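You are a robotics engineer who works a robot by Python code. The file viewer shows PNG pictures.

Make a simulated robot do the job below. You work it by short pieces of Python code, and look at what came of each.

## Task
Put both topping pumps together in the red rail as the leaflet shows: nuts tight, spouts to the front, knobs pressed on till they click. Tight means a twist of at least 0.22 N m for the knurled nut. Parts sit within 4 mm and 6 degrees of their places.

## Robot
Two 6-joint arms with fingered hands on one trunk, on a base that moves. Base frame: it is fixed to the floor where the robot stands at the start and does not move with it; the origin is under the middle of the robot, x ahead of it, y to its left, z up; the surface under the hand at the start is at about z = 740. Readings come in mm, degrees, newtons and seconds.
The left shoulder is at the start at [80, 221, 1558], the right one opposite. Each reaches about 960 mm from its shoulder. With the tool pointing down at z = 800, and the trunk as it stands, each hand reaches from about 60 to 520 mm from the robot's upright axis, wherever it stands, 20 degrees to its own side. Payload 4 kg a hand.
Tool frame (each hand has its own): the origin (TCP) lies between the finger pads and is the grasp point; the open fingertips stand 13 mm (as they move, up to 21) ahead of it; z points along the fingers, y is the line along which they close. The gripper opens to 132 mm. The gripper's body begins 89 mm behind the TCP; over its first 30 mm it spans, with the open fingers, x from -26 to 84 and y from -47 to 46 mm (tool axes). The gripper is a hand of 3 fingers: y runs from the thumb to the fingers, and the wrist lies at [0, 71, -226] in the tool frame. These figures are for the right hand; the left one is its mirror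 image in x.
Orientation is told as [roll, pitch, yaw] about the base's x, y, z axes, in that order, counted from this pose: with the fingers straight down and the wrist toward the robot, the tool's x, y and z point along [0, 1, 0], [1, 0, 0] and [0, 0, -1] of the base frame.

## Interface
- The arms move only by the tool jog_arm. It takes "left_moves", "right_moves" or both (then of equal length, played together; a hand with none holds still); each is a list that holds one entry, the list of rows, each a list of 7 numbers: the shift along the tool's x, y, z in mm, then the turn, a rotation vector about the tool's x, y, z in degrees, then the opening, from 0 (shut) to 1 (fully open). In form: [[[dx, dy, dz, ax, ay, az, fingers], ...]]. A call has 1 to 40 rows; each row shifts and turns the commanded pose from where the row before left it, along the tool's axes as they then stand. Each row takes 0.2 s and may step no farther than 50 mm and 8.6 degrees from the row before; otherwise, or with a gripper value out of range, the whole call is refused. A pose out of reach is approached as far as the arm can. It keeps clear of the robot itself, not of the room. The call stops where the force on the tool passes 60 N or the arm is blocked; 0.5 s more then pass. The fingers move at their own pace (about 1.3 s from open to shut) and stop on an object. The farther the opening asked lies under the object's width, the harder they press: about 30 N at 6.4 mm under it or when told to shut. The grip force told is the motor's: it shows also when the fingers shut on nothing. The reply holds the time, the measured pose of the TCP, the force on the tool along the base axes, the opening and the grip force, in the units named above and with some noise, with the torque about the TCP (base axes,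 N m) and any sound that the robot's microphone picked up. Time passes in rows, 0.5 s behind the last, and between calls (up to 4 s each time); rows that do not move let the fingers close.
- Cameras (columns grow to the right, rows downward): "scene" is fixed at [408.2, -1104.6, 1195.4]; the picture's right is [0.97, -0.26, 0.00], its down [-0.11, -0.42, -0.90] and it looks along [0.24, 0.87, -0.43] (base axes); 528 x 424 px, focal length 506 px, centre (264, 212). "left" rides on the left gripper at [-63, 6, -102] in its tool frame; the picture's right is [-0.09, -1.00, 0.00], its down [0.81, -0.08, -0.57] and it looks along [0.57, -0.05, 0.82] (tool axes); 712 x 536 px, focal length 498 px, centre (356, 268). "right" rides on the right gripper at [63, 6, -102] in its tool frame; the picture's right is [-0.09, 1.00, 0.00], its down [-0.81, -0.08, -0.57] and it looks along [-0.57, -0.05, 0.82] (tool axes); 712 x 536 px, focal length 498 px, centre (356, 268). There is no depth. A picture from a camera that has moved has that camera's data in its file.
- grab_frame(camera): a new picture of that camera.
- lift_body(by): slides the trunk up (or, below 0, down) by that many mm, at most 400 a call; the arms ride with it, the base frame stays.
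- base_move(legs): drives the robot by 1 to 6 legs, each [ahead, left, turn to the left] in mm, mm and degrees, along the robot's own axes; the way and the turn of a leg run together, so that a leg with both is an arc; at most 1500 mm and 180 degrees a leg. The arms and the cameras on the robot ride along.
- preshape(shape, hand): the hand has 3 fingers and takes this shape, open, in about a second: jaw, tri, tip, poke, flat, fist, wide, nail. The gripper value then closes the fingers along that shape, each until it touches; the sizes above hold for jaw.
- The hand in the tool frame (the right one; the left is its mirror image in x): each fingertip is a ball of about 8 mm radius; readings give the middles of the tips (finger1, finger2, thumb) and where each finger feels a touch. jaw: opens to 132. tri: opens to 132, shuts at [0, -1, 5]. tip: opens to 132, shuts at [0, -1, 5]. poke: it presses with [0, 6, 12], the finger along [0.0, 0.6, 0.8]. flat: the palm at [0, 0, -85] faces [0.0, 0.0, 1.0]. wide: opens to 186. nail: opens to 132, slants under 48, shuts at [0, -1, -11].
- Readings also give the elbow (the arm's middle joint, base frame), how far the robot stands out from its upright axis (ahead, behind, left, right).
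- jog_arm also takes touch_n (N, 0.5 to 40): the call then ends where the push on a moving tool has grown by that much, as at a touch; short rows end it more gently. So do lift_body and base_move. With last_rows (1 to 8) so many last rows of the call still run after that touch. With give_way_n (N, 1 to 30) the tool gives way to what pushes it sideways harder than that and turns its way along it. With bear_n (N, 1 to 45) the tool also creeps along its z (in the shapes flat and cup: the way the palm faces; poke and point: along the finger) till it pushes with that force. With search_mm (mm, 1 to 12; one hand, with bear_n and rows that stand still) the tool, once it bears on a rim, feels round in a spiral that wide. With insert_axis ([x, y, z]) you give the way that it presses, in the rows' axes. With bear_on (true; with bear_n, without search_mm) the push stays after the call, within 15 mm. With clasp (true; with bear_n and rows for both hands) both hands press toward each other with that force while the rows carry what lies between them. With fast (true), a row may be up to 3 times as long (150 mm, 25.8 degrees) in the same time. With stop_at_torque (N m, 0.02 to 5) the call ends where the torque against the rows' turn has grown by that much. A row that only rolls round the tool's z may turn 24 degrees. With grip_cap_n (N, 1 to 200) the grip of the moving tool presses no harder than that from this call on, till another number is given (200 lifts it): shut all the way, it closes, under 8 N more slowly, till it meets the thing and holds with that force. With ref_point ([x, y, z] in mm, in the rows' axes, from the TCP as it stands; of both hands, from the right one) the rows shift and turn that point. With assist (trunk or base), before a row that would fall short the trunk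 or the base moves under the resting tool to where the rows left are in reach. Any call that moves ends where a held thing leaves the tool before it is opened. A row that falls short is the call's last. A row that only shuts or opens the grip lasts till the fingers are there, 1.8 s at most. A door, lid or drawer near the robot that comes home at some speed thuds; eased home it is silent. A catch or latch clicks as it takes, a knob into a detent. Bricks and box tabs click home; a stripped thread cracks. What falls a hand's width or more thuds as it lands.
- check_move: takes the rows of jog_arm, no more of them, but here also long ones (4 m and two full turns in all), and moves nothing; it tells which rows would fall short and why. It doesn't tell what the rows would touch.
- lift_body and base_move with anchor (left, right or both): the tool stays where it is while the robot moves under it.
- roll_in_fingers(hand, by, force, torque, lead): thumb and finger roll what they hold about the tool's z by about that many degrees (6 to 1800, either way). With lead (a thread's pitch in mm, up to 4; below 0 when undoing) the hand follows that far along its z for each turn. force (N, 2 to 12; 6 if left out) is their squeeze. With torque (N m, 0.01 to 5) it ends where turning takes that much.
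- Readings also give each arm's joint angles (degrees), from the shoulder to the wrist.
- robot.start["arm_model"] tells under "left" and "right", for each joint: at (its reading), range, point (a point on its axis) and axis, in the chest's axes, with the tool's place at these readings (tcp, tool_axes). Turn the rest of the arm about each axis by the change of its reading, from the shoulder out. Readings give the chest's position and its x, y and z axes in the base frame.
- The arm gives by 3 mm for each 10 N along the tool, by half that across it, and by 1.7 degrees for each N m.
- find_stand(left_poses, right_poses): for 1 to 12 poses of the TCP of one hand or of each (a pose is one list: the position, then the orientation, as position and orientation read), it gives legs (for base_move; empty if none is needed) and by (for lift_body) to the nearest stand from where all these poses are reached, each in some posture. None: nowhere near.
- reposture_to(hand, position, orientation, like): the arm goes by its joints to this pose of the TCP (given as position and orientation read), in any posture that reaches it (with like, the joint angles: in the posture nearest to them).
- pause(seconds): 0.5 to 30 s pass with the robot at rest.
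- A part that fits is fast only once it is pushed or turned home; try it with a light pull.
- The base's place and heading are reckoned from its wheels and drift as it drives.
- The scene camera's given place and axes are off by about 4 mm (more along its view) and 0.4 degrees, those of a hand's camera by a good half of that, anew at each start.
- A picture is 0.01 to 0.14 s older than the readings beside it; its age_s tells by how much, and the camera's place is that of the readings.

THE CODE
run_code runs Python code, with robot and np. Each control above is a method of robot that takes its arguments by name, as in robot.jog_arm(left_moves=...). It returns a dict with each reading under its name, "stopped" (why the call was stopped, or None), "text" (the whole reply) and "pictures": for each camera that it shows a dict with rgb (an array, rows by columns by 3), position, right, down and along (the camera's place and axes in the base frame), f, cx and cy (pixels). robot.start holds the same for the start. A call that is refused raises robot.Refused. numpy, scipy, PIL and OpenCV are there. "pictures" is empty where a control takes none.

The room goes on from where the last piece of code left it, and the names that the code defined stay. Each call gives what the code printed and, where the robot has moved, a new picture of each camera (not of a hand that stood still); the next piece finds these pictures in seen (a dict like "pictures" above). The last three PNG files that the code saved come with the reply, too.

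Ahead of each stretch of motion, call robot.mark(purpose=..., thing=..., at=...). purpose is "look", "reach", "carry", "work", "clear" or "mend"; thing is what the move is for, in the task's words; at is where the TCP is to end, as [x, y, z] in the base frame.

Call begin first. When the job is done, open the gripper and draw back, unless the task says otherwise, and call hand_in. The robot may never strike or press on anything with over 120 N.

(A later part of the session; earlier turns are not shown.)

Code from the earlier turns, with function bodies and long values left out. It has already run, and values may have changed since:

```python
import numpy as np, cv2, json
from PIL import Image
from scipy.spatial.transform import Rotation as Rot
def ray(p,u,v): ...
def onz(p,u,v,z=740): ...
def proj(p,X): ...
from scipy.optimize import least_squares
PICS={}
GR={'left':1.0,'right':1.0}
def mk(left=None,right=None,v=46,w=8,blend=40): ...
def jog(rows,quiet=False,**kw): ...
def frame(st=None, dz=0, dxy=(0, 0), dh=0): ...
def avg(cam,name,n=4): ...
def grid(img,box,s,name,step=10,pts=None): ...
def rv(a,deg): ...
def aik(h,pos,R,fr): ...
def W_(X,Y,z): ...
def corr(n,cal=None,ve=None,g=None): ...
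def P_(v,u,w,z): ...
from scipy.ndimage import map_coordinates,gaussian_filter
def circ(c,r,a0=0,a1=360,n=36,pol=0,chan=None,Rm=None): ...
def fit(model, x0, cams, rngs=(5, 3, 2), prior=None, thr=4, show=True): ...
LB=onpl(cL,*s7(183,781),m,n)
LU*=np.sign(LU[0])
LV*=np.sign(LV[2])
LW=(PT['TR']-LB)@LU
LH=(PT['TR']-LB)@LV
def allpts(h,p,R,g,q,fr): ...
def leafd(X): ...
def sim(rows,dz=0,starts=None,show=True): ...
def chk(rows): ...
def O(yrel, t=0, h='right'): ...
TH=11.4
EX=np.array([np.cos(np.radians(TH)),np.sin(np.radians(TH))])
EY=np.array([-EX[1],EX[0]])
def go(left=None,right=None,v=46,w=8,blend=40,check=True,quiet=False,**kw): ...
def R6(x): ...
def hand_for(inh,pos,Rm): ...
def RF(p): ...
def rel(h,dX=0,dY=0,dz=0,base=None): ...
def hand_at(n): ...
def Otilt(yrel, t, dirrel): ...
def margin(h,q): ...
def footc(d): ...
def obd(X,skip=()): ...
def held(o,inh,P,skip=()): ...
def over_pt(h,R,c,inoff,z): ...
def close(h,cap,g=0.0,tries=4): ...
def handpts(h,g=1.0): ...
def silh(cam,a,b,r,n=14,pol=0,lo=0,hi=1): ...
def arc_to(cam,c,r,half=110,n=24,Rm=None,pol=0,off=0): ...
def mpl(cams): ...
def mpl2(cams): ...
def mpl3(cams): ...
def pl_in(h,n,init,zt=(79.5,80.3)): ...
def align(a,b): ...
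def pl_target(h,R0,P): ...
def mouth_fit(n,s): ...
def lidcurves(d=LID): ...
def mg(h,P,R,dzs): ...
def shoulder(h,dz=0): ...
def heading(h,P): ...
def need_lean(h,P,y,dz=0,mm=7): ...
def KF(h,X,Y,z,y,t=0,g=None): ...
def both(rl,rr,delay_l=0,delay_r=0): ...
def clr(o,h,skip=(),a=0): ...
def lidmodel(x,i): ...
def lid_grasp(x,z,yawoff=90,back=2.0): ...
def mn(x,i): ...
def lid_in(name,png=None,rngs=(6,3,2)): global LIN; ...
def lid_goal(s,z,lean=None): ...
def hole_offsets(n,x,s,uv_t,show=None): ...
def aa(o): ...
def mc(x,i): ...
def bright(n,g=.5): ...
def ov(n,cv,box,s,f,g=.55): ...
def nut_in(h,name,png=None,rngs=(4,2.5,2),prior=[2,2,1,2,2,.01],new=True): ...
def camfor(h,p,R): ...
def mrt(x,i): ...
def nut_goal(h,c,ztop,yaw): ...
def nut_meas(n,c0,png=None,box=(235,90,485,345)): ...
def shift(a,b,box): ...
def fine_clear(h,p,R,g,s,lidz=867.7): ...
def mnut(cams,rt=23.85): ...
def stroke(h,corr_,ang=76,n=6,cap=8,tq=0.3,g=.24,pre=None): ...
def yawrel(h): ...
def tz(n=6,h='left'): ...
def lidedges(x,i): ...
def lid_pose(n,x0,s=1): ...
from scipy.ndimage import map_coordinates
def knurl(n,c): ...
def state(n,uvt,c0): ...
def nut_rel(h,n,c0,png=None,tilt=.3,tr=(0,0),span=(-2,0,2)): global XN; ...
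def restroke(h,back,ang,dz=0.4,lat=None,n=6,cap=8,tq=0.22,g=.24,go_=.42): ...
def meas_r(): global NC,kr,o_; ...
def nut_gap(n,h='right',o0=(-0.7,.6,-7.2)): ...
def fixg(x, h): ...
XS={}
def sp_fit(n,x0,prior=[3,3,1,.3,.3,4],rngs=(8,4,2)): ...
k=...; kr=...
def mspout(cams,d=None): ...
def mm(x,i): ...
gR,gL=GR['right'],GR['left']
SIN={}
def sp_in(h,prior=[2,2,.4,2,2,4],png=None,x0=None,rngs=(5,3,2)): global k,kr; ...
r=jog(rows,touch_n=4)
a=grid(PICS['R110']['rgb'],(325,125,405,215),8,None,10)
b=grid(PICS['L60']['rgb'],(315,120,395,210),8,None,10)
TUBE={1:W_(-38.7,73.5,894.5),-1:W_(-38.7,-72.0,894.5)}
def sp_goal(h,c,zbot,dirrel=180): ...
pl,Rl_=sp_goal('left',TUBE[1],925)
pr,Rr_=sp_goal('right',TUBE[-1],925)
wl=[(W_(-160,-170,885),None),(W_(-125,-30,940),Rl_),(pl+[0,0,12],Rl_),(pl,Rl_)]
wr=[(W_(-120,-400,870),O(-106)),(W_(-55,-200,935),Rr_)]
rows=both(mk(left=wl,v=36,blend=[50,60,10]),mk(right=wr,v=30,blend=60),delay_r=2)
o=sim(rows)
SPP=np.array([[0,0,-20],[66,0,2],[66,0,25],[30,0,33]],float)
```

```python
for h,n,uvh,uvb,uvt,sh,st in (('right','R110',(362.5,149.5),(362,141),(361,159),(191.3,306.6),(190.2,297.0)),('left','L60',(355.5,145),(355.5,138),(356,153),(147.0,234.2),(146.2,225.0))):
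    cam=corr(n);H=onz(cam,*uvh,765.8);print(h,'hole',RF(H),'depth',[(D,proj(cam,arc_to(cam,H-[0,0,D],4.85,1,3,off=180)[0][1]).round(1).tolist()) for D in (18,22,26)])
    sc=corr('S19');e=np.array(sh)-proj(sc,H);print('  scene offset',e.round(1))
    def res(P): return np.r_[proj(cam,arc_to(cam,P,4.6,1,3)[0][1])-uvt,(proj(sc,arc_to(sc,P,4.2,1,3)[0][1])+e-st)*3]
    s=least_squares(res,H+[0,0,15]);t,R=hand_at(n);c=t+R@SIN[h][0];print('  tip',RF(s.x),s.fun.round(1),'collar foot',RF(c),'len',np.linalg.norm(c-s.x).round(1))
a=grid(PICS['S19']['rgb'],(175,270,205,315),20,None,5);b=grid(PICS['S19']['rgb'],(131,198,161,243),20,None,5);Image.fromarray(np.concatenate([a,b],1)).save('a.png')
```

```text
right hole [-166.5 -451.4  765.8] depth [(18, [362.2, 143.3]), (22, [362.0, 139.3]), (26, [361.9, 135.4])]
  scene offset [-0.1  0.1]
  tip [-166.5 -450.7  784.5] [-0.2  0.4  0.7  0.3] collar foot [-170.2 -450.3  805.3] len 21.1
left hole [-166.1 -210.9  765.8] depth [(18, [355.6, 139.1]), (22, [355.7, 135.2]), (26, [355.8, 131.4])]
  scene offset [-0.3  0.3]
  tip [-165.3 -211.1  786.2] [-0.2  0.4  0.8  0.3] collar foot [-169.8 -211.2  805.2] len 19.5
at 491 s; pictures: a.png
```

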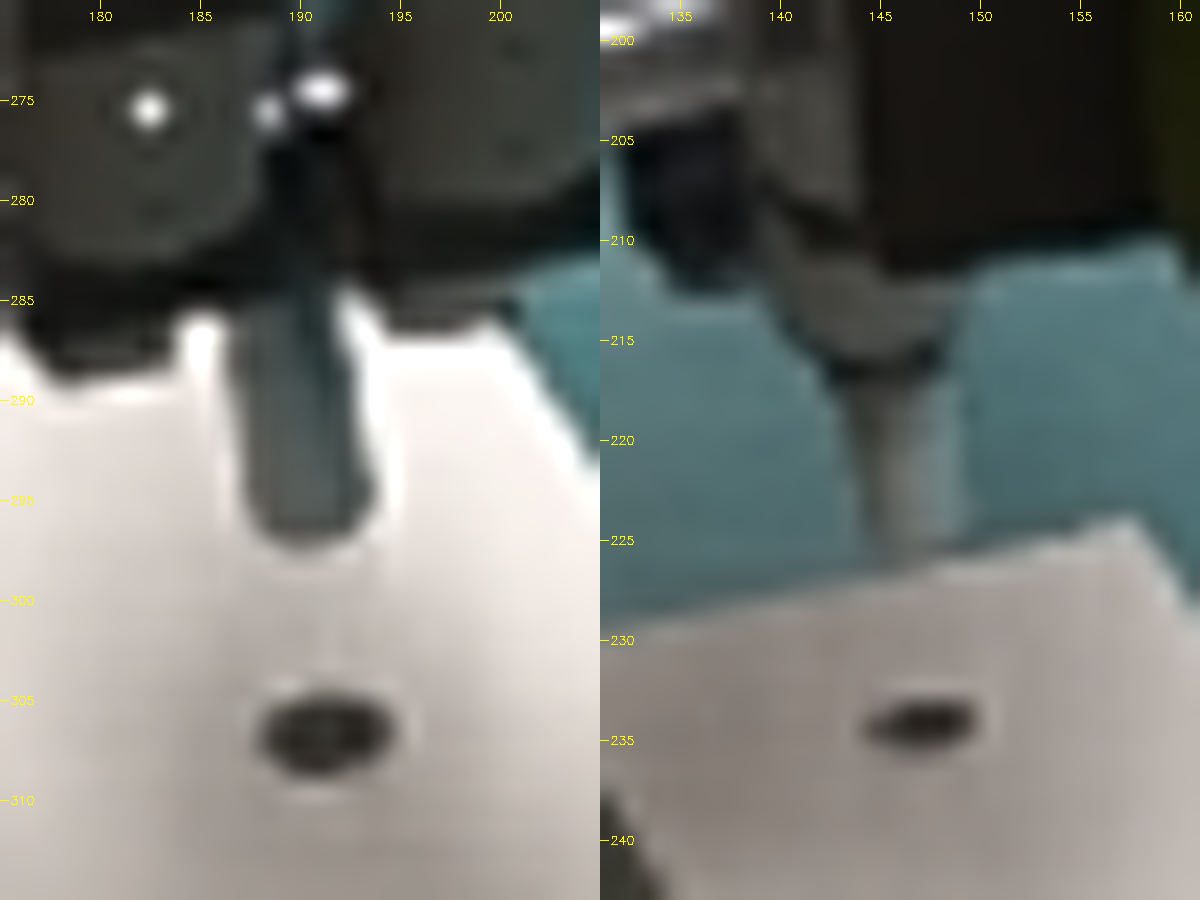

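```python
sc=corr('S19')
def shift2(a,b,box,d0):
    x0,y0,x1,y1=box;A=cv2.cvtColor(PICS[a]['rgb'],cv2.COLOR_RGB2GRAY).astype(np.float32);B=cv2.cvtColor(PICS[b]['rgb'],cv2.COLOR_RGB2GRAY).astype(np.float32)
    W=np.array([[1,0,x0+d0[0]],[0,1,y0+d0[1]]],np.float32);cc,W=cv2.findTransformECC(A[y0:y1,x0:x1].copy(),B,W,cv2.MOTION_TRANSLATION,(3,200,1e-5),None,1);return (W[:,2]-[x0,y0]).round(2),round(cc,3)
for s,Y,box,dY in ((-1,-451.5,(138,296,156,318),0),(1,-211.5,(104,220,120,240),0)):
    P=W_(-234,Y,782);d=proj(sc,P+[0,0,40.4])-proj(sc,P);print(proj(sc,P).round(1),'expected',d.round(2),'seen',shift2('S18','S19',box,d),'per mm',(proj(sc,P+np.r_[EY,0])-proj(sc,P)).round(2),(proj(sc,P+np.r_[EX,0])-proj(sc,P)).round(2))
a=grid(PICS['S18']['rgb'],(130,255,210,325),10,None,10);b=grid(PICS['S19']['rgb'],(130,255,210,325),10,None,10);Image.fromarray(np.concatenate([a,b],1)).save('a.png')
```

```text
[142.6 310.2] expected [ -3.3 -25.2] seen (array([ -3.2, -22.6]), 0.932) per mm [-0.2 -0.4] [ 0.7 -0.2]
[107.6 234.1] expected [ -3.2 -21.1] seen (array([ -3.1, -20.6]), 0.841) per mm [-0.1 -0.2] [ 0.6 -0.1]
at 491 s; pictures: a.png
```

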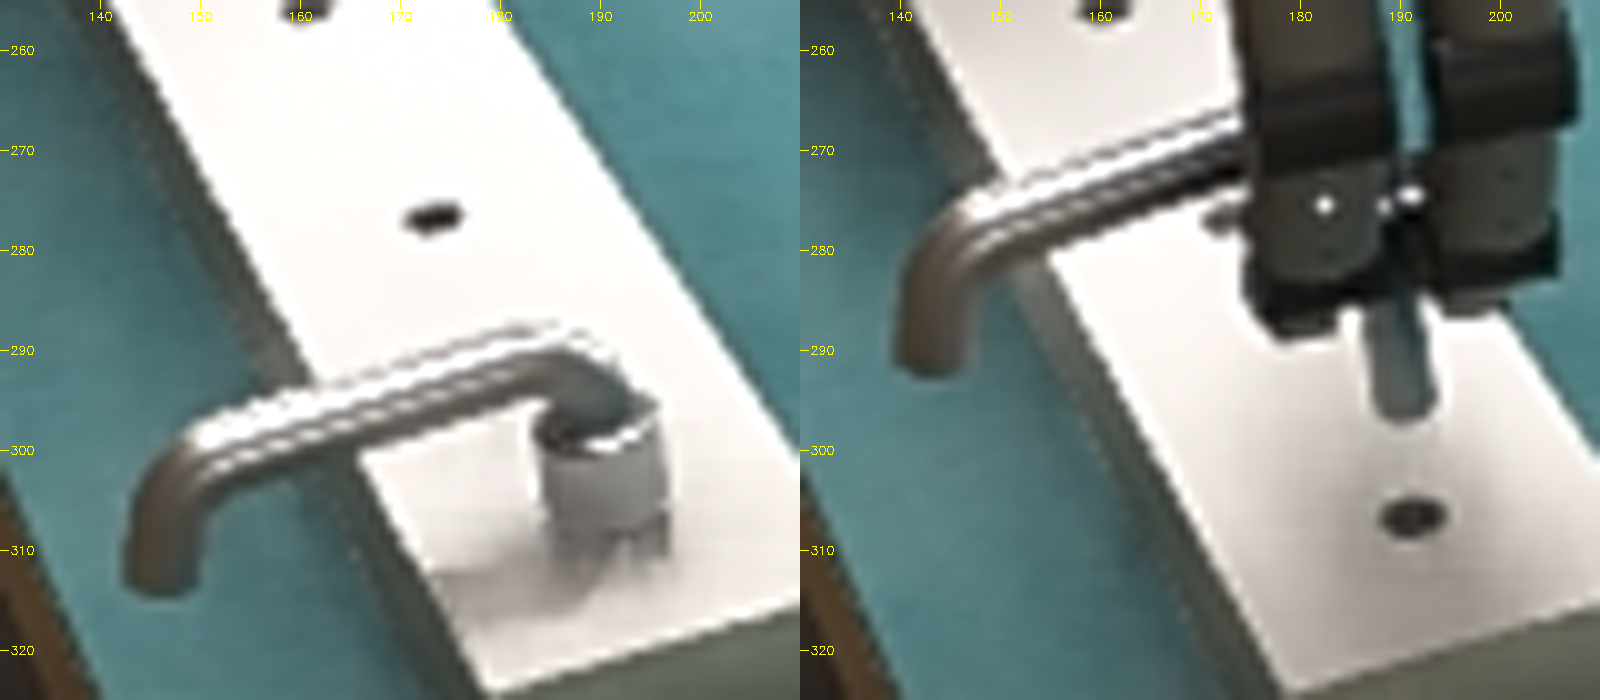

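```python
TIP={}
for h,n,top,tip,zt,dro in (('right','R110',(367.8,250),(361.5,171),784.8,3.3),('left','L60',(352.3,243),(356,165),785.7,2.8)):
    cam=corr(n);t,R=hand_at(n);a=onz(cam,*top,zt+36.5);b=onz(cam,*tip,zt);d=RF(a)-RF(b);print(h,RF(a),RF(b),np.degrees(d[:2]/36.5))
    ax=np.r_[-np.tan(np.radians(dro))*EX+d[1]/36.5*EY,1];ax/=np.linalg.norm(ax)
    f=R@SIN[h][1][:,0];f-=ax*(f@ax);f/=np.linalg.norm(f);Rm=np.c_[f,np.cross(ax,f),ax]
    TIP[h]=(R.T@(b-t),R.T@Rm);print('  tip in tool',TIP[h][0],'axis',(TIP[h][1][:,2]*57.3).round(1))
def tip_goal(h,c,z,dirrel=180): return hand_for(TIP[h],np.r_[c[:2],z],rv([0,0,1],TH+dirrel))
pl,Rl_=tip_goal('left',TUBE[1],903);pr,Rr_=tip_goal('right',TUBE[-1],903)
wl=[(W_(-160,-170,885),None),(W_(-125,-30,942),Rl_),(pl+[0,0,12],Rl_),(pl,Rl_)]
wr=[(W_(-120,-400,870),O(-106)),(W_(-55,-175,942),Rr_)]
rows=both(mk(left=wl,v=34,blend=[50,60,10]),mk(right=wr,v=30,blend=60),delay_r=2);o=sim(rows);print(aa(o));ok=chk(rows)
```

```text
right [-169.9 -451.1  821.3] [-165.4 -451.   784.8] [-6.9 -0.1]
  tip in tool [ 4.2  2.1 35.4] axis [ -3.4   0.7 -57.2]
left [-168.7 -210.5  822.2] [-164.5 -211.3  785.7] [-6.6  1.2]
  tip in tool [-3.7  2.7 35.5] axis [  3.3   1.1 -57.2]
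left margin [32, 31, 31, 34, 37, 41, 39, 36, 35, 32, 27, 24, 25, 25, 25] jump 8 leaflet 124 end q [-14. -15. 109.  39. -89. 101.]
right margin [7, 7, 7, 7, 7, 8, 9, 10, 12, 14, 16, 18, 20, 21, 21] jump 7 leaflet 337 end q [  2. -17. 111.  39. -93.  97.]
arm-arm 95
[97, 95, 99, 114, 135, 154, 178, 193, 191, 188, 186, 175, 148, 130, 122]
15 rows: every row is in reach
left fingertips at the last pose, as now bent (base frame): [[494.0, 36.0, 932.0], [470.0, 36.0, 933.0], [482.0, 11.0, 934.0]]
right fingertips at the last pose, as now bent (base frame): [[526.0, -231.0, 936.0], [502.0, -231.0, 938.0], [514.0, -205.0, 939.0]]
at 491 s; pictures: scene
```

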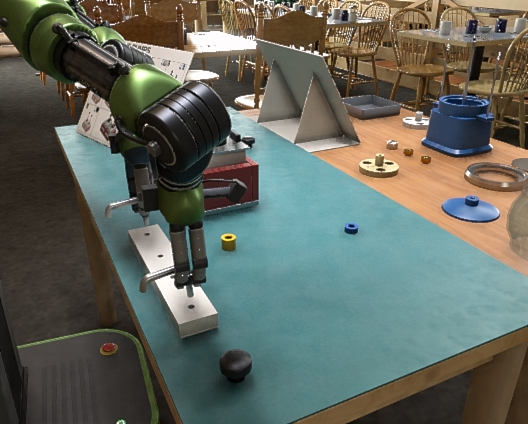

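```python
for h in TIP:
    s=1 if h=='right' else -1;TIP[h]=(TIP[h][0]-[0.9*s,0,0],Rot.from_rotvec([0,np.radians(0.9*s),0]).as_matrix()@TIP[h][1]);print(TIP[h][0],(TIP[h][1][:,2]*57.3).round(1))
pl,Rl_=tip_goal('left',TUBE[1],903);pr,Rr_=tip_goal('right',TUBE[-1],903)
wl=[(W_(-160,-170,885),None),(W_(-125,-30,942),Rl_),(pl+[0,0,12],Rl_),(pl,Rl_)]
wr=[(W_(-120,-400,870),O(-106)),(W_(-28,-180,942),Rr_)]
rows=both(mk(left=wl,v=32,blend=[50,60,10]),mk(right=wr,v=28,blend=60),delay_r=2)
if chk(rows):
    r=jog(rows,grip_cap_n=9);print(r['left_fingertips'],r['right_fingertips']);avg('left',f'L{k}',4);avg('scene','S20',8);n=f'L{k}';k+=1;print(n)
    t,R=hand_at(n);tp=t+R@TIP['left'][0];print(RF(tp));ov(n,[circ(tp,4.6,n=16),circ(TUBE[1],6,n=16),circ(TUBE[1],8.1,n=20)],(300,110,420,260),7,'a.png',.8)
    sc=corr('S20');grid(PICS['S20']['rgb'],(135,80,205,140),14,'b.png',10,proj(sc,[tp,TUBE[1]]))
```

```text
[ 3.3  2.1 35.4] [ -4.3   0.7 -57.1]
[-2.8  2.7 35.5] [  4.2   1.1 -57.1]
16 rows: every row is in reach
left fingertips at the last pose, as now bent (base frame): [[496.0, 36.0, 932.0], [472.0, 36.0, 933.0], [484.0, 11.0, 934.0]]
right fingertips at the last pose, as now bent (base frame): [[554.0, -231.0, 936.0], [530.0, -230.0, 938.0], [541.0, -204.0, 939.0]]
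t 495.5 stopped: None
  left [482.   26.9 936.9] rail [-39.6  73.7 936.9] [ 3.8 -1.  91. ] F [0.8, -0.1, 0.2] T [-0.02, 0.0, -0.02] w 12.1 gf 8.7 q [-14, -15, 108, 39, -90, 101]
  right [ 541.9 -218.3  943.8] rail [ -29.2 -178.4  943.8] [ -4.1  -0.5 -88.6] F [0.2, -0.1, -1.5] T [-0.01, 0.02, -0.01] w 11.7 gf 6.6 q [2, -12, 107, 40, -95, 97]
  > left_touch: [[-7.2, 9.3, 4.9], [7.7, 9.1, 3.6], [0.2, -4.5, 2.7]]
  > right_touch: [[6.5, 9.2, 5.3], [-6.8, 8.5, 4.0], [-0.8, -5.5, 2.6]]
[[-11.6, 13.3, 5.2], [11.4, 12.1, 4.4], [-0.1, -11.3, 2.7]] [[12.0, 12.9, 5.5], [-11.7, 12.0, 5.4], [-0.1, -13.4, 3.0]]
L61
[-38.5  77.  901.4]
at 496 s; pictures: scene, right, left, a.png, b.png
```

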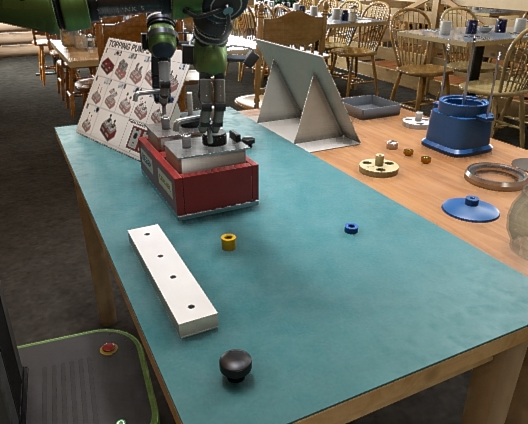

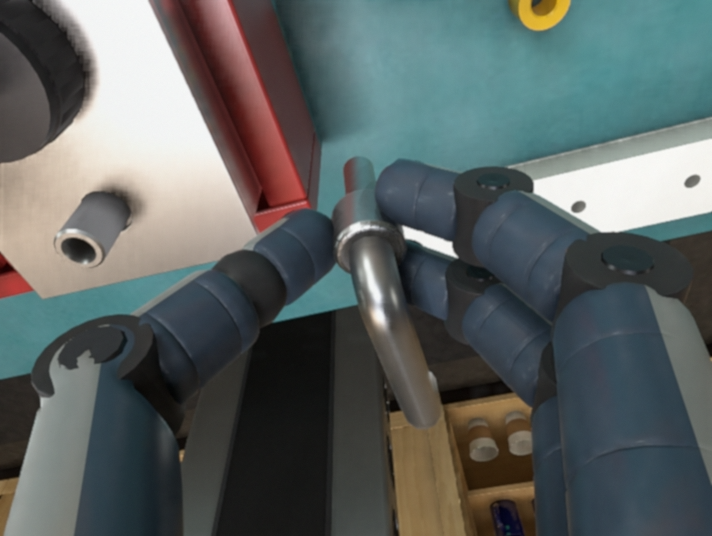

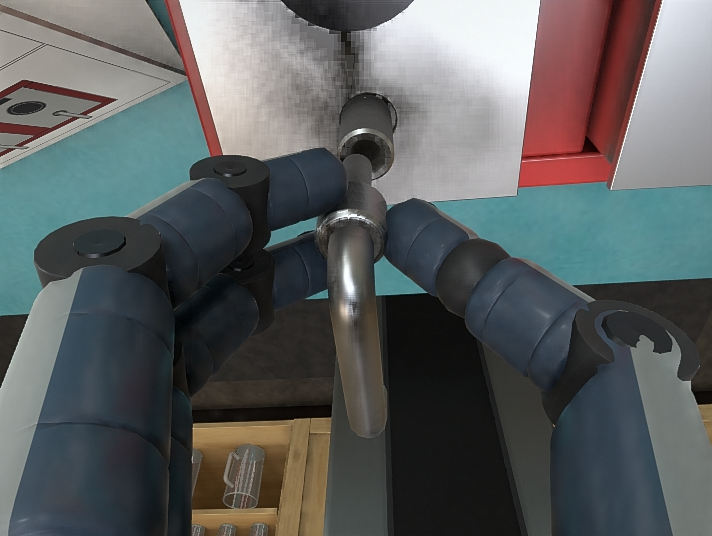

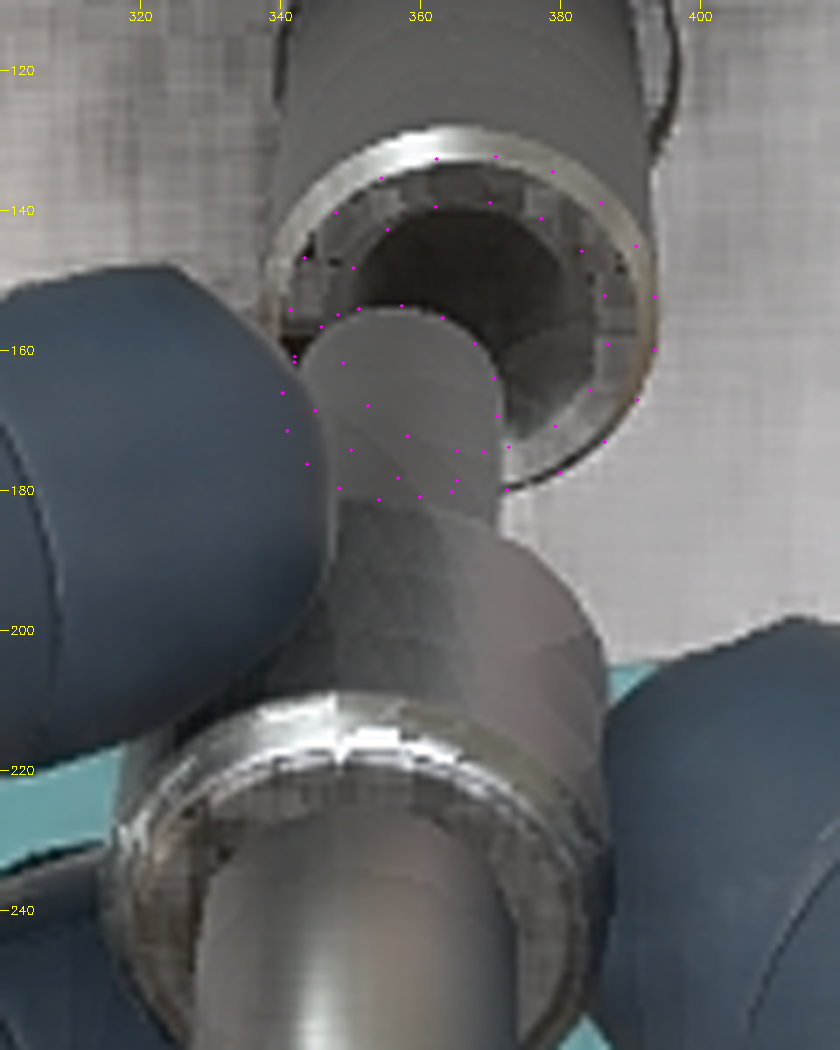

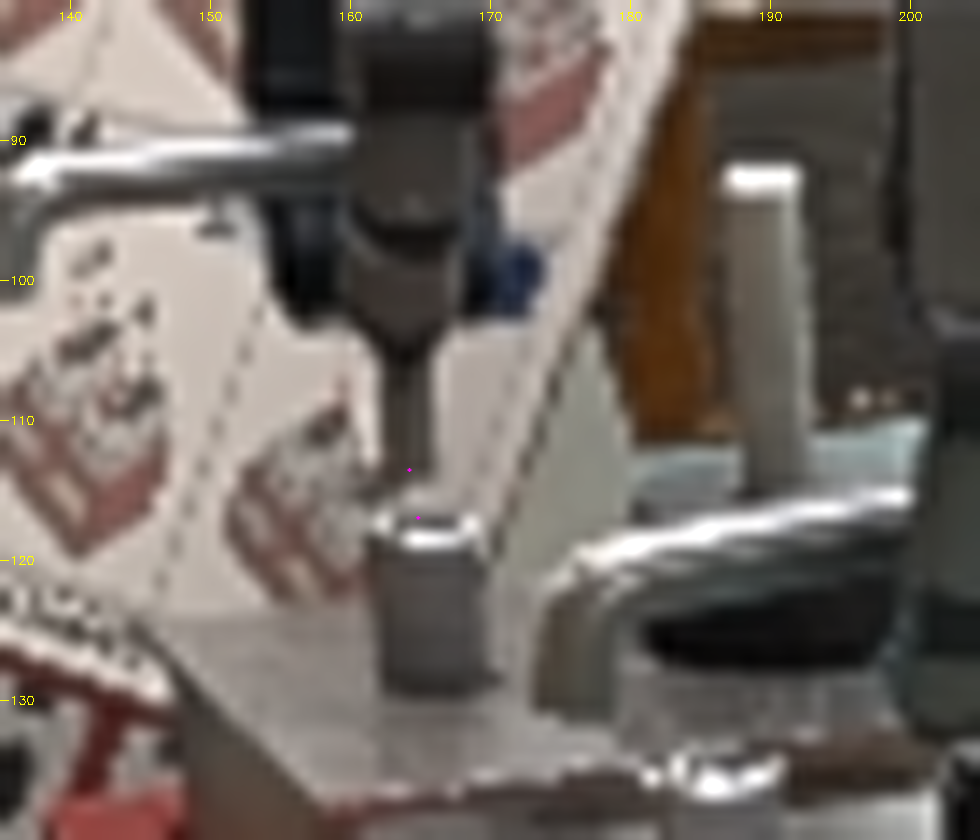

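```python
def ridge(n,u0,u1,v0,v1,hw=3):
    g=gaussian_filter(PICS[n]['rgb'].astype(float).mean(2),.5);P=[]
    for u in range(u0,u1):
        vc=v0+(v1-v0)*(u+.5-u0)/(u1-u0);vs=np.arange(vc-hw,vc+hw,.1);pr=map_coordinates(g,[vs-.5,0*vs+u],order=3);d=np.gradient(pr);P.append((u+.5,vs[np.argmin(d)]))
    P=np.array(P);a=np.polyfit(P[:,0],P[:,1],1);return a,np.std(P[:,1]-np.polyval(a,P[:,0]))
def pipe_pitch(n,Y,Ydir,a,u0,u1):
    sc=corr(n);pts=[]
    for u in (u0,u1):
        o,d=ray(sc,u,np.polyval(a,u));s=(Y-RF(o)[1])/(d[:2]@EY);pts.append(RF(o+d*s))
    return np.degrees(np.arctan2(pts[0][2]-pts[1][2],pts[1][0]-pts[0][0])).round(1),[p.round(1).tolist() for p in pts]
for n,Y,b in (('S18',-451.5,(154,178,298.5,291)),('S18',-211.5,(117,136,224.6,220.7)),('S19',-212,(114,133,204.2,200)),('S20',75,(139,158,93,90.6))):
    a,sd=ridge(n,*b,hw=2.2);print(n,Y,a.round(3),sd.round(2),pipe_pitch(n,Y,0,a,b[0],b[1]))
def vline(n,v0,v1,u0,u1,hw=5):
    g=PICS[n]['rgb'].astype(float).mean(2);P=[]
    for v in range(v0,v1):
        uc=u0+(u1-u0)*(v-v0)/(v1-v0);us=np.arange(uc-hw,uc+hw,.1);d=np.gradient(map_coordinates(g,[0*us+v,us-.5],order=3));P.append((v+.5,(us[np.argmin(d)]+us[np.argmax(d)])/2,abs(us[np.argmax(d)]-us[np.argmin(d)])))
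    P=np.array(P);return np.polyfit(P[:,0],P[:,1],1),P
a,P=vline('S20',106,113,164,164.3,4);print(a,P.round(2).tolist());sc=corr('S20');d=proj(sc,tp)-proj(sc,tp+[0,0,20]);print('vertical slope',d[0]/d[1])
a,P=vline('S20',119,127,165.5,166,6);print(a,P.round(2).tolist())
```

```text
S18 -451.5 [ -0.3 347.6] 0.12 (np.float64(-3.2), [[-217.2, -451.5, 794.9], [-183.6, -451.5, 796.8]])
S18 -211.5 [ -0.3 257.3] 0.49 (np.float64(-4.2), [[-216.4, -211.5, 794.3], [-183.2, -211.5, 796.7]])
S19 -212 [ -0.3 236. ] 0.19 (np.float64(-5.3), [[-216.5, -212.0, 834.2], [-184.0, -212.0, 837.2]])
S20 75 [ -0.1 106.4] 0.31 (np.float64(0.0), [[-90.0, 75.0, 953.9], [-48.4, 75.0, 953.9]])
[ -0.4 202.7] [[106.5, 164.0, 3.8], [107.5, 163.99, 3.9], [108.5, 163.99, 4.0], [109.5, 161.08, 1.9], [110.5, 161.12, 1.9], [111.5, 164.06, 3.9], [112.5, 161.51, 1.3]]
vertical slope 0.08828029248155167
[  0.1 150.1] [[119.5, 164.95, 7.9], [120.5, 165.31, 9.3], [121.5, 165.47, 8.9], [122.5, 165.34, 8.3], [123.5, 165.45, 8.2], [124.5, 165.81, 8.0], [125.5, 165.87, 8.0], [126.5, 165.89, 7.9]]
at 496 s; pictures: none, as the robot has not moved
```

```python
for h in TIP:
    s=1 if h=='right' else -1;TIP[h]=(TIP[h][0],Rot.from_rotvec([0,np.radians(-1.5*s),0]).as_matrix()@TIP[h][1]);print(TIP[h][0],(TIP[h][1][:,2]*57.3).round(1))
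TUBE[1]=W_(-38.6,74.15,894.5);c=TUBE[1]+np.r_[0.8*EX,0]
pa,Ra=tip_goal('left',c,898.5);pb,_=tip_goal('left',c,869)
rows=mk(left=[(pa,Ra),(pb,Ra)],v=4,w=1.5,blend=1)
r=jog(rows,touch_n=2);avg('left',f'L{k}',4);n=f'L{k}';k+=1
t,R=hand_at(n);print('tip',RF(t+R@TIP['left'][0]));ov(n,None,(290,110,430,280),6,'a.png',.8);avg('scene','S21',6);grid(PICS['S21']['rgb'],(125,80,205,140),12,'b.png',10)
```

```text
[ 3.3  2.1 35.4] [ -2.8   0.7 -57.2]
[-2.8  2.7 35.5] [  2.7   1.1 -57.2]
t 497.0 stopped: stopped in row 5 (left hand): the force on the tool changed by as much as was asked; the commanded pose now lies on the row's line, as far along as the tool got
  left [485.   20.  930.7] rail [-38.   66.4 930.7] [ 2.9 -0.6 90.6] F [-0.2, 0.2, -0.6] T [0.01, -0.03, 0.02] w 12.4 gf 9.2 q [-14, -15, 107, 39, -88, 100]
  > left_touch: [[-7.2, 9.3, 4.7], [7.3, 8.9, 4.2], [-0.6, -5.6, 2.8]]
  > right_touch: [[6.7, 9.0, 4.4], [-6.1, 7.9, 3.8], [-0.4, -6.3, 3.1]]
tip [-36.3  69.3 895.1]
at 497 s; pictures: scene, left, a.png, b.png
```

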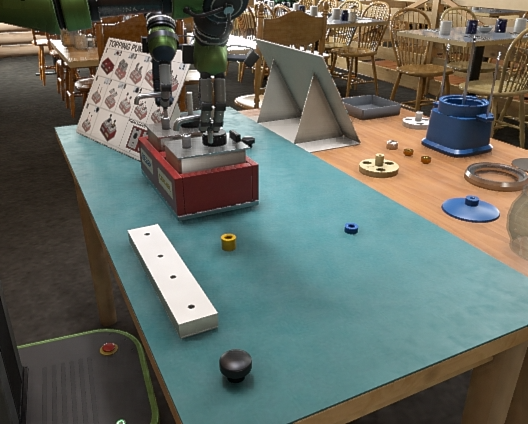

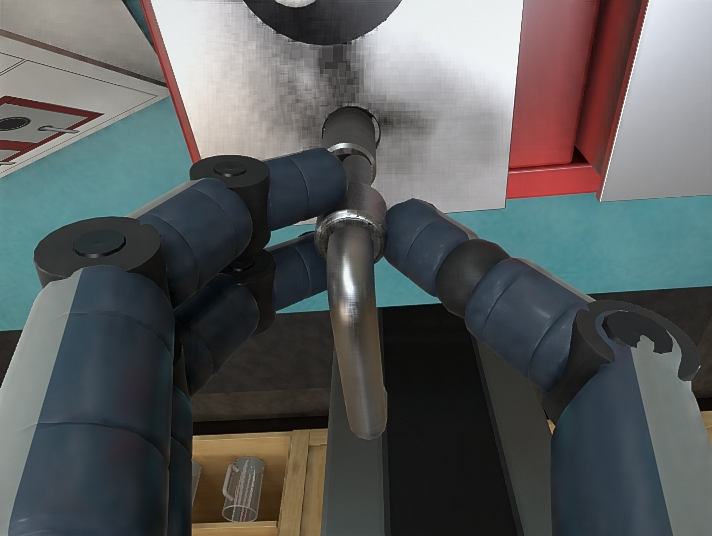

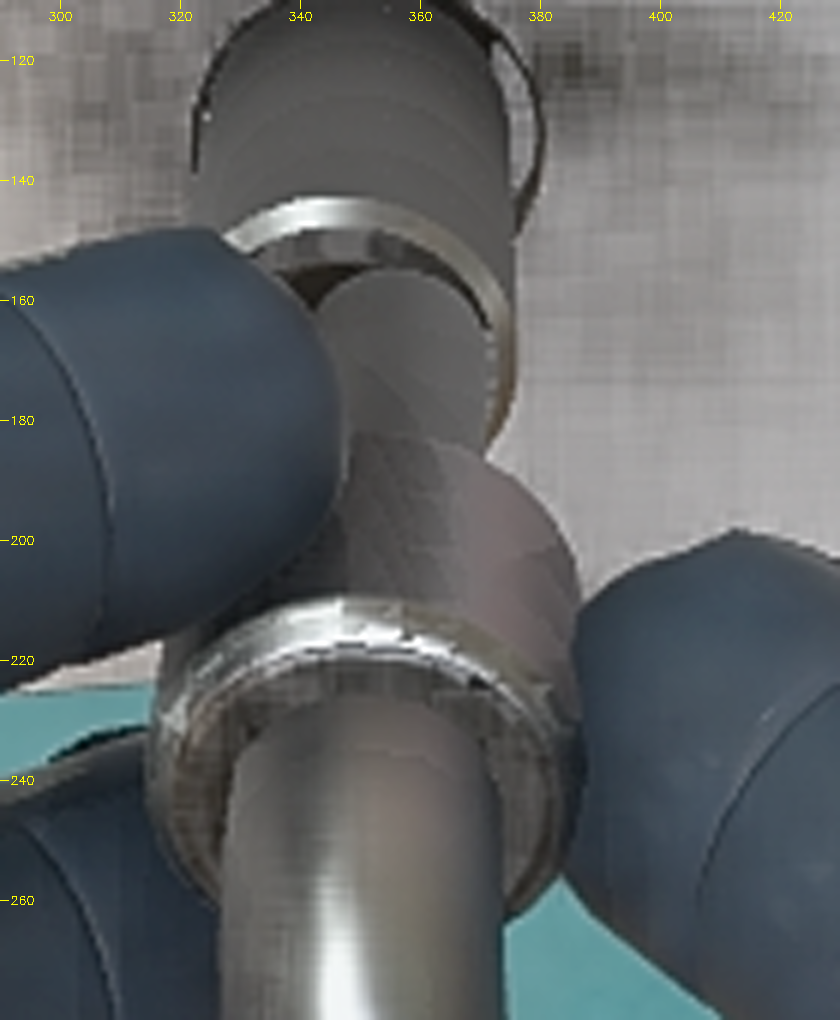

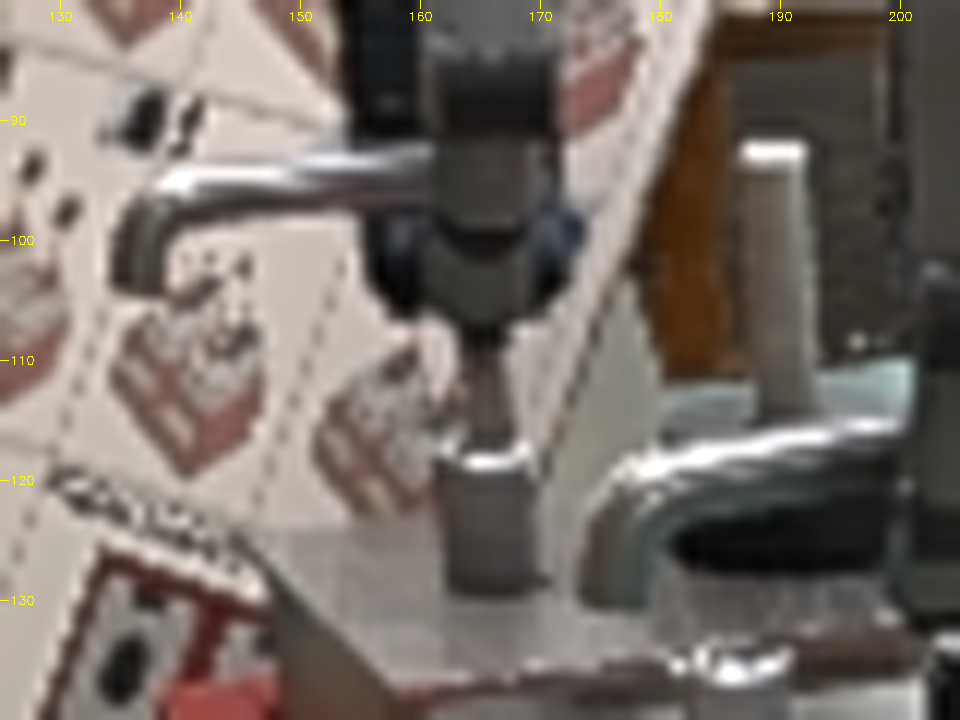

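```python
robot.mark(purpose='mend',thing='spout',at=[float(v) for v in rel('left',-0.8,2.6,-22)])
r=go(left=[(rel('left',-0.2,0.5,1.5),None),(rel('left',-0.8,2.6,1.2),None)],v=2,blend=0.5,check=False)
avg('left',f'L{k}',4);n=f'L{k}';k+=1
t,R=hand_at(n);print('tip',RF(t+R@TIP['left'][0]));ov(n,None,(310,120,400,210),10,'a.png',.8)
```

```text
t 497.9 stopped: None
  left [483.3  22.2 933.1] rail [-39.1  68.9 933.1] [ 2.9 -0.5 90.6] F [0.2, -1.1, 0.1] T [-0.01, -0.01, 0.02] w 12.5 gf 8.5 q [-14, -15, 108, 39, -88, 100]
  > left_touch: [[-6.8, 9.2, 5.0], [6.1, 9.2, 3.7], [-0.8, -4.9, 3.1]]
  > right_touch: [[7.0, 9.0, 4.7], [-6.3, 8.0, 4.5], [-0.5, -6.3, 2.6]]
tip [-37.5  71.8 897.6]
at 498 s; pictures: scene, a.png
```

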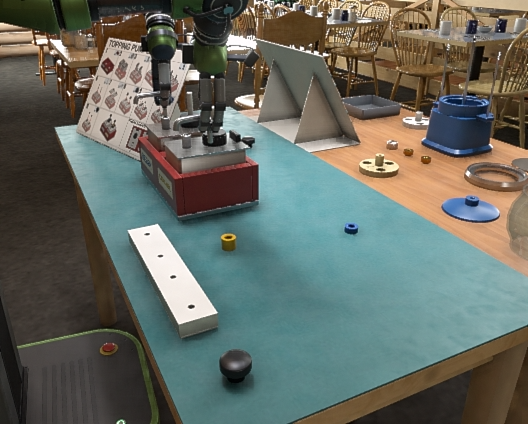

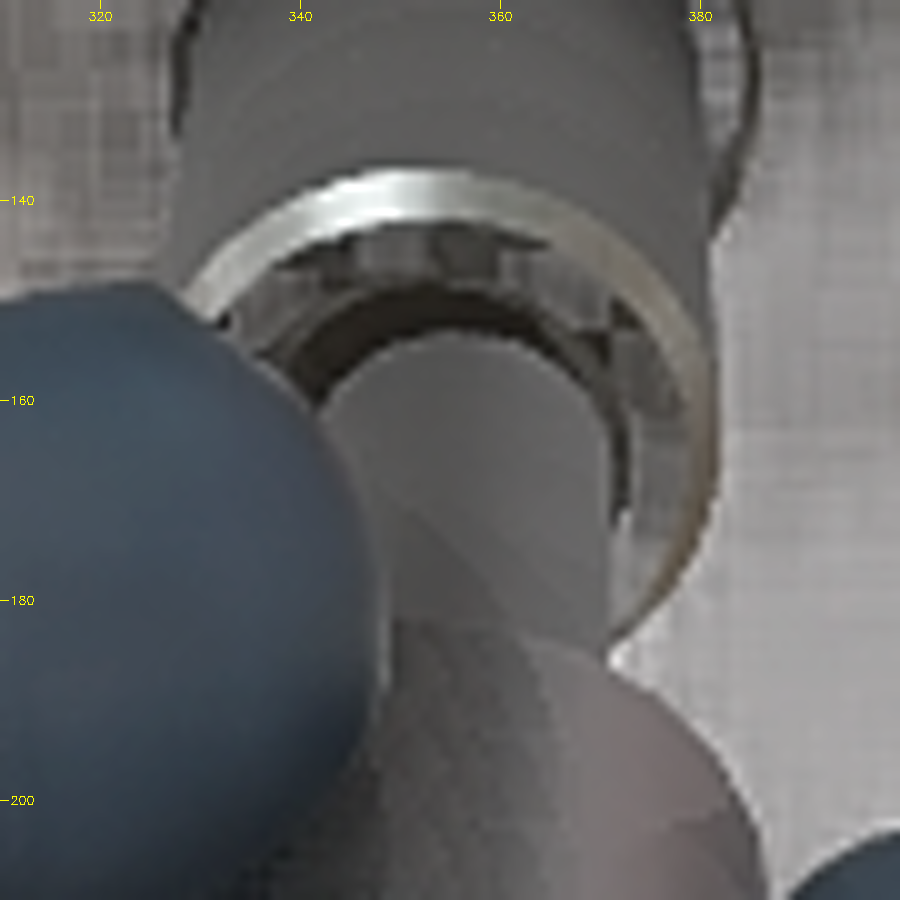

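```python
robot.mark(purpose='carry',thing='spout',at=[float(v) for v in rel('left',-0.5,0.7,-24)])
rows=mk(left=[(rel('left',-0.5,0.7,-1),None),(rel('left',-0.5,0.7,-29),None)],v=4,blend=0.5)
r=jog(rows,touch_n=2.5);avg('left',f'L{k}',4);n=f'L{k}';k+=1
t,R=hand_at(n);print('tip',RF(t+R@TIP['left'][0]));ov(n,None,(290,110,430,280),6,'a.png',.8);avg('scene','S22',6);grid(PICS['S22']['rgb'],(125,80,205,140),12,'b.png',10)
```

```text
t 500.9 stopped: stopped in row 10 (left hand): the force on the tool changed by as much as was asked; the commanded pose now lies on the row's line, as far along as the tool got
  left [483.2  23.2 906.2] rail [-39.1  69.9 906.2] [ 2.9 -0.6 90.5] F [-1.0, -1.0, -0.4] T [-0.01, 0.01, -0.02] w 12.9 gf 9.5 q [-14, -15, 103, 39, -85, 97]
  > left_touch: [[-6.9, 8.6, 4.8], [6.7, 8.5, 3.3], [-0.2, -4.3, 3.4]]
  > right_touch: [[6.6, 9.2, 4.9], [-6.2, 7.8, 3.6], [0.0, -6.5, 3.8]]
tip [-37.5  72.8 870.7]
at 501 s; pictures: scene, left, a.png, b.png
```

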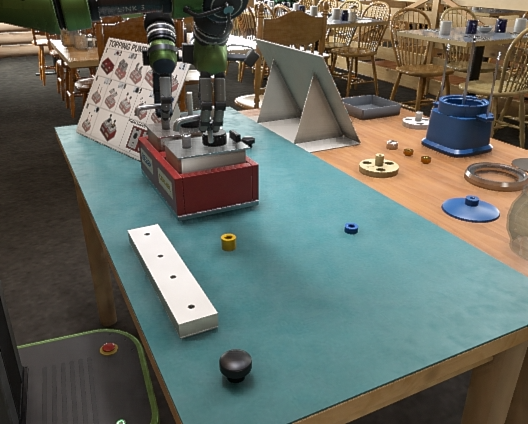

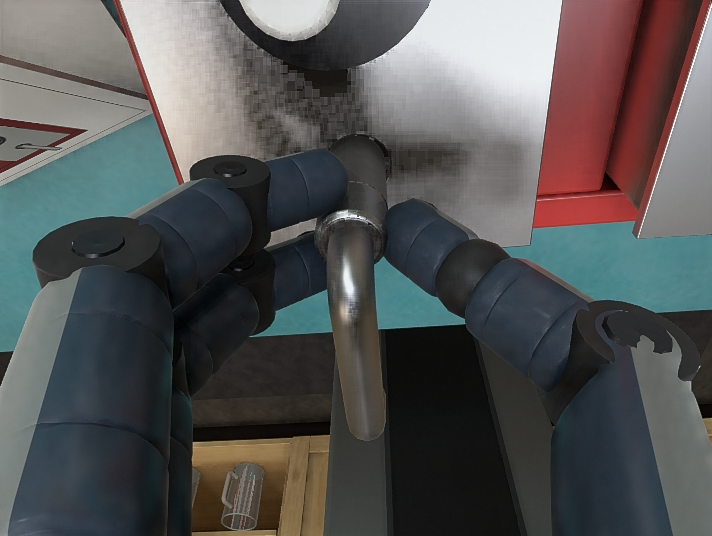

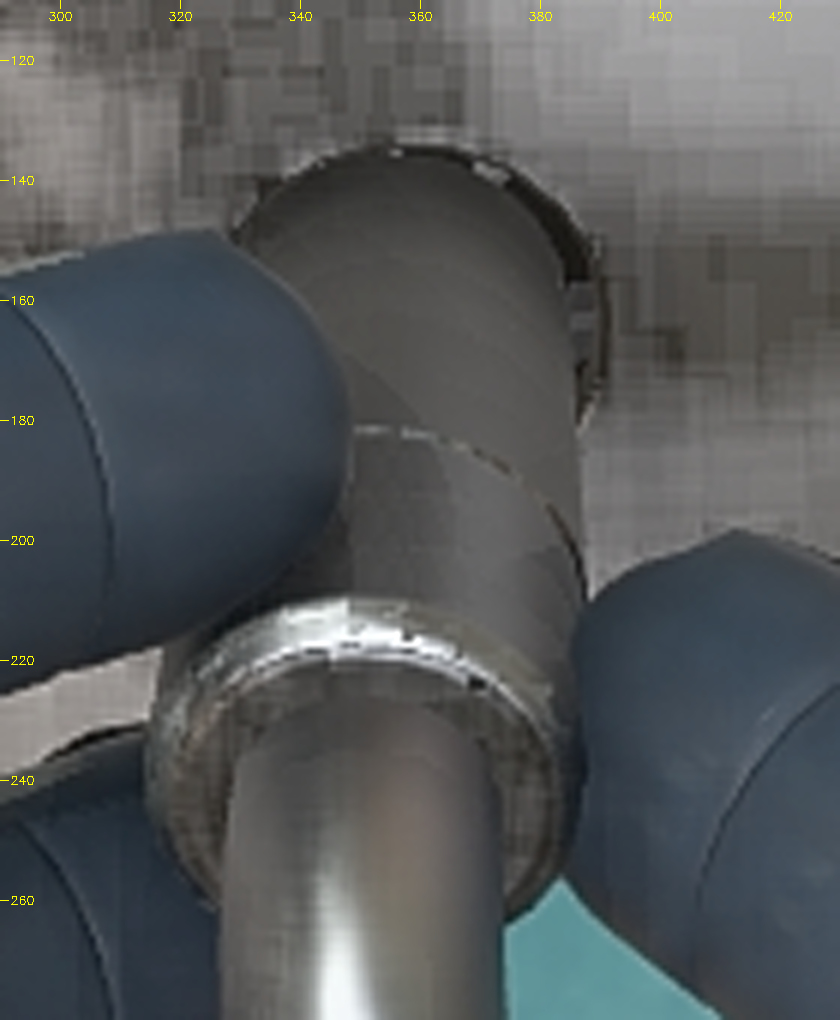

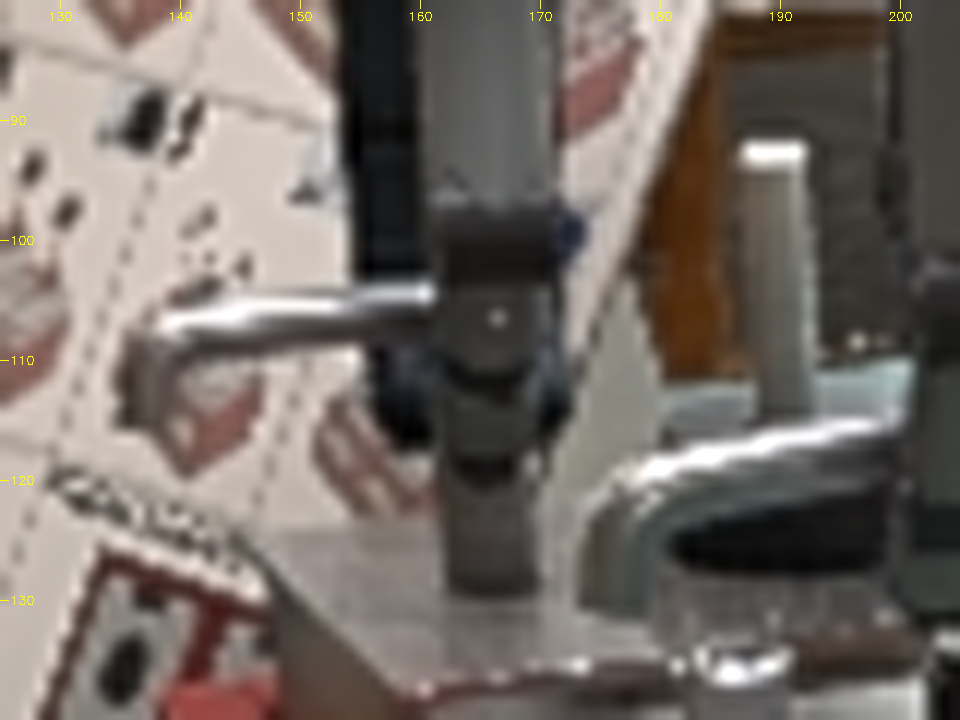

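```python
def pipe_dir(n,uvc,uve,zc,ze):
    a=RF(P_(n,*uvc,zc));b=RF(P_(n,*uve,ze));d=b-a;print(n,a,b,'dir',round(np.degrees(np.arctan2(d[1],d[0]))%360,1))
pipe_dir(f'L{k-1}',(351,243),(365.5,421),910.5,921)
pipe_dir('L58',(355,240),(363,408),785,792)
avg('right',f'R{kr}',4);n=f'R{kr}';kr+=1;print(n)
ov(n,None,(320,140,450,440),3.5,'a.png',.8)
cam=corr(n);xt=fit(lambda y,i:[circ(np.array(y[:3]),6.0,n=20,pol=1),arc_to(cam,np.array(y[:3]),8.1,180,24,pol=0)],onz(cam,79,246,894.5),[cam],rngs=(4,3,2),thr=2,prior=[5,5,.3]);print(RF(xt))
KL=W_(230,217,769)
for dz in (-40,-60,-80,-100):
    out=[]
    for y in (110,130,145):
        fr=frame(dz=dz);P=np.r_[KL[:2],765];q=aik('left',P,O(y),fr);out.append((y,round(margin('left',q)),round(leafd(allpts('left',P,O(y),.45,q,fr)))))
    print(dz,out,'blue',[mg('right',W_(197,-325,755),O(y),[dz])[0] for y in (-130,-150,-170)])
```

```text
L64 [-37.   73.1 910.5] [-91.7  74.6 921. ] dir 178.4
L58 [-166.3 -211.4  785. ] [-221.2 -211.3  792. ] dir 179.9
R111
fit [ 512.98 -114.92  894.12] n 28 med 0.75
[-37.2 -71.4 894.1]
-40 [(110, -8, 16), (130, 5, -8), (145, 10, -17)] blue [None, -11, 0]
-60 [(110, 4, 3), (130, 13, -18), (145, 18, -25)] blue [-10, 2, 9]
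-80 [(110, 13, -6), (130, 20, -26), (145, 24, -32)] blue [2, 11, 16]
-100 [(110, 19, -15), (130, 26, -33), (145, 29, -38)] blue [11, 18, 23]
at 501 s; pictures: a.png
```

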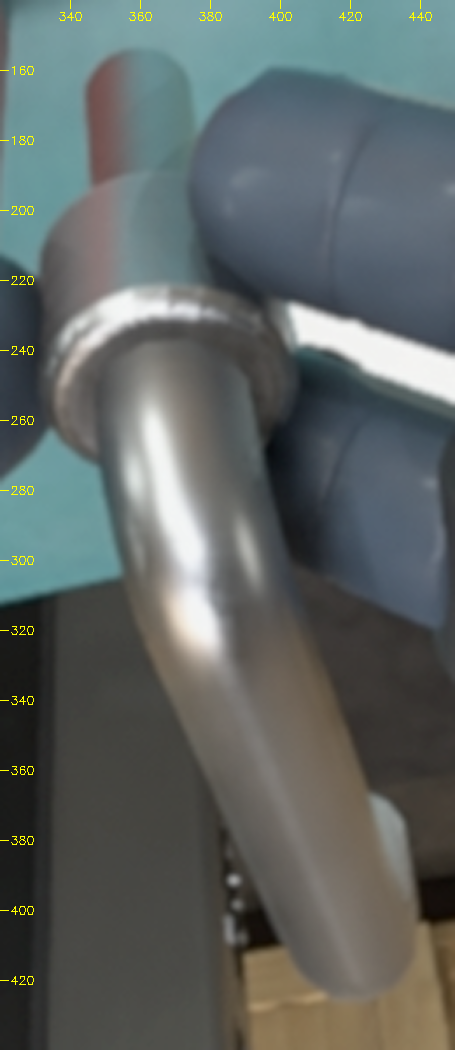

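```python
P=np.r_[KL[:2],765]
for h,ys in (('left',(60,75,90,100,110,120,-100,-120,-140,-160,-175)),('right',(-95,-110,-125))):
    for y in ys:
        bst=None
        for dz in range(-30,-330,-10):
            fr=frame(dz=dz);q=aik(h,P,O(y),fr)
            if margin(h,q)<4: continue
            X=allpts(h,P,O(y),.45,q,fr);c=min(leafd(X),obd(X,('table','knobL'))[1])
            if bst is None or c>bst[0]: bst=(round(c),dz,round(margin(h,q)),round(leafd(X)),obd(X,('table','knobL')))
        print(h,y,bst)
```

```text
left 60 (7, -130, 7, 7, ('stand2', 32))
left 75 (6, -110, 7, 6, ('stand2', 41))
left 90 (3, -90, 7, 3, ('stand2', 40))
left 100 (1, -80, 8, 1, ('stand2', 42))
left 110 (3, -60, 4, 3, ('stand2', 46))
left 120 (-4, -50, 5, -4, ('stand2', 51))
left -100 (24, -80, 6, 24, ('stand2', 79))
left -120 (13, -60, 8, 13, ('stand2', 84))
left -140 (2, -40, 8, 2, ('stand2', 68))
left -160 (-11, -30, 9, -11, ('stand2', 58))
left -175 (-23, -30, 9, -23, ('stand2', 54))
right -95 (21, -300, 4, 83, ('rodL', 21))
right -110 (19, -280, 7, 69, ('rodL', 19))
right -125 (23, -260, 6, 54, ('rodL', 23))
at 501 s; pictures: none, as the robot has not moved
```

```python
for y in (50,65,80,95,110,-80,-90,-100):
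    bst=None
    for t_,d_ in [(0,0)]+[(7,d) for d in range(0,360,45)]:
        R=Otilt(y,t_,d_)
        for dz in range(-20,-200,-10):
            fr=frame(dz=dz);q=aik('left',P,R,fr)
            if margin('left',q)<4: continue
            X=allpts('left',P,R,.45,q,fr);c=min(leafd(X),obd(X,('table','knobL'))[1])
            if bst is None or c>bst[0]: bst=(round(c),dz,t_,d_,round(margin('left',q)))
    print(y,bst)
print('base corners',[RF(P_('L27',*uv,741)).round().tolist() for uv in ((72,139),(24,337),(0,105))],[RF(P_('R77',*uv,741)).round().tolist() for uv in ((64,204),(155,225))])
print('sheet',RF(LB),RF(LB+LU*LW),RF(LB+LV*LH),RF(LB+LU*LW+LV*LH))
grid(PICS['R77']['rgb'],(0,180,300,500),3,'a.png',20)
```

```text
50 (13, -130, 7, 90, 5)
65 (13, -110, 7, 90, 5)
80 (11, -70, 7, 45, 5)
95 (11, -70, 7, 90, 5)
110 (5, -90, 7, 180, 6)
-80 (33, -120, 7, 90, 6)
-90 (33, -80, 7, 45, 4)
-100 (31, -70, 7, 45, 5)
base corners [[128.0, 237.0, 741.0], [-55.0, 178.0, 741.0], [116.0, 277.0, 741.0]] [[130.0, 238.0, 741.0], [64.0, 211.0, 741.0]]
sheet [-180.9  573.5  741.9] [-52.8 178.9 741.9] [ -38.1  619.8 1002.1] [  90.   225.3 1002.1]
at 501 s; pictures: a.png
```

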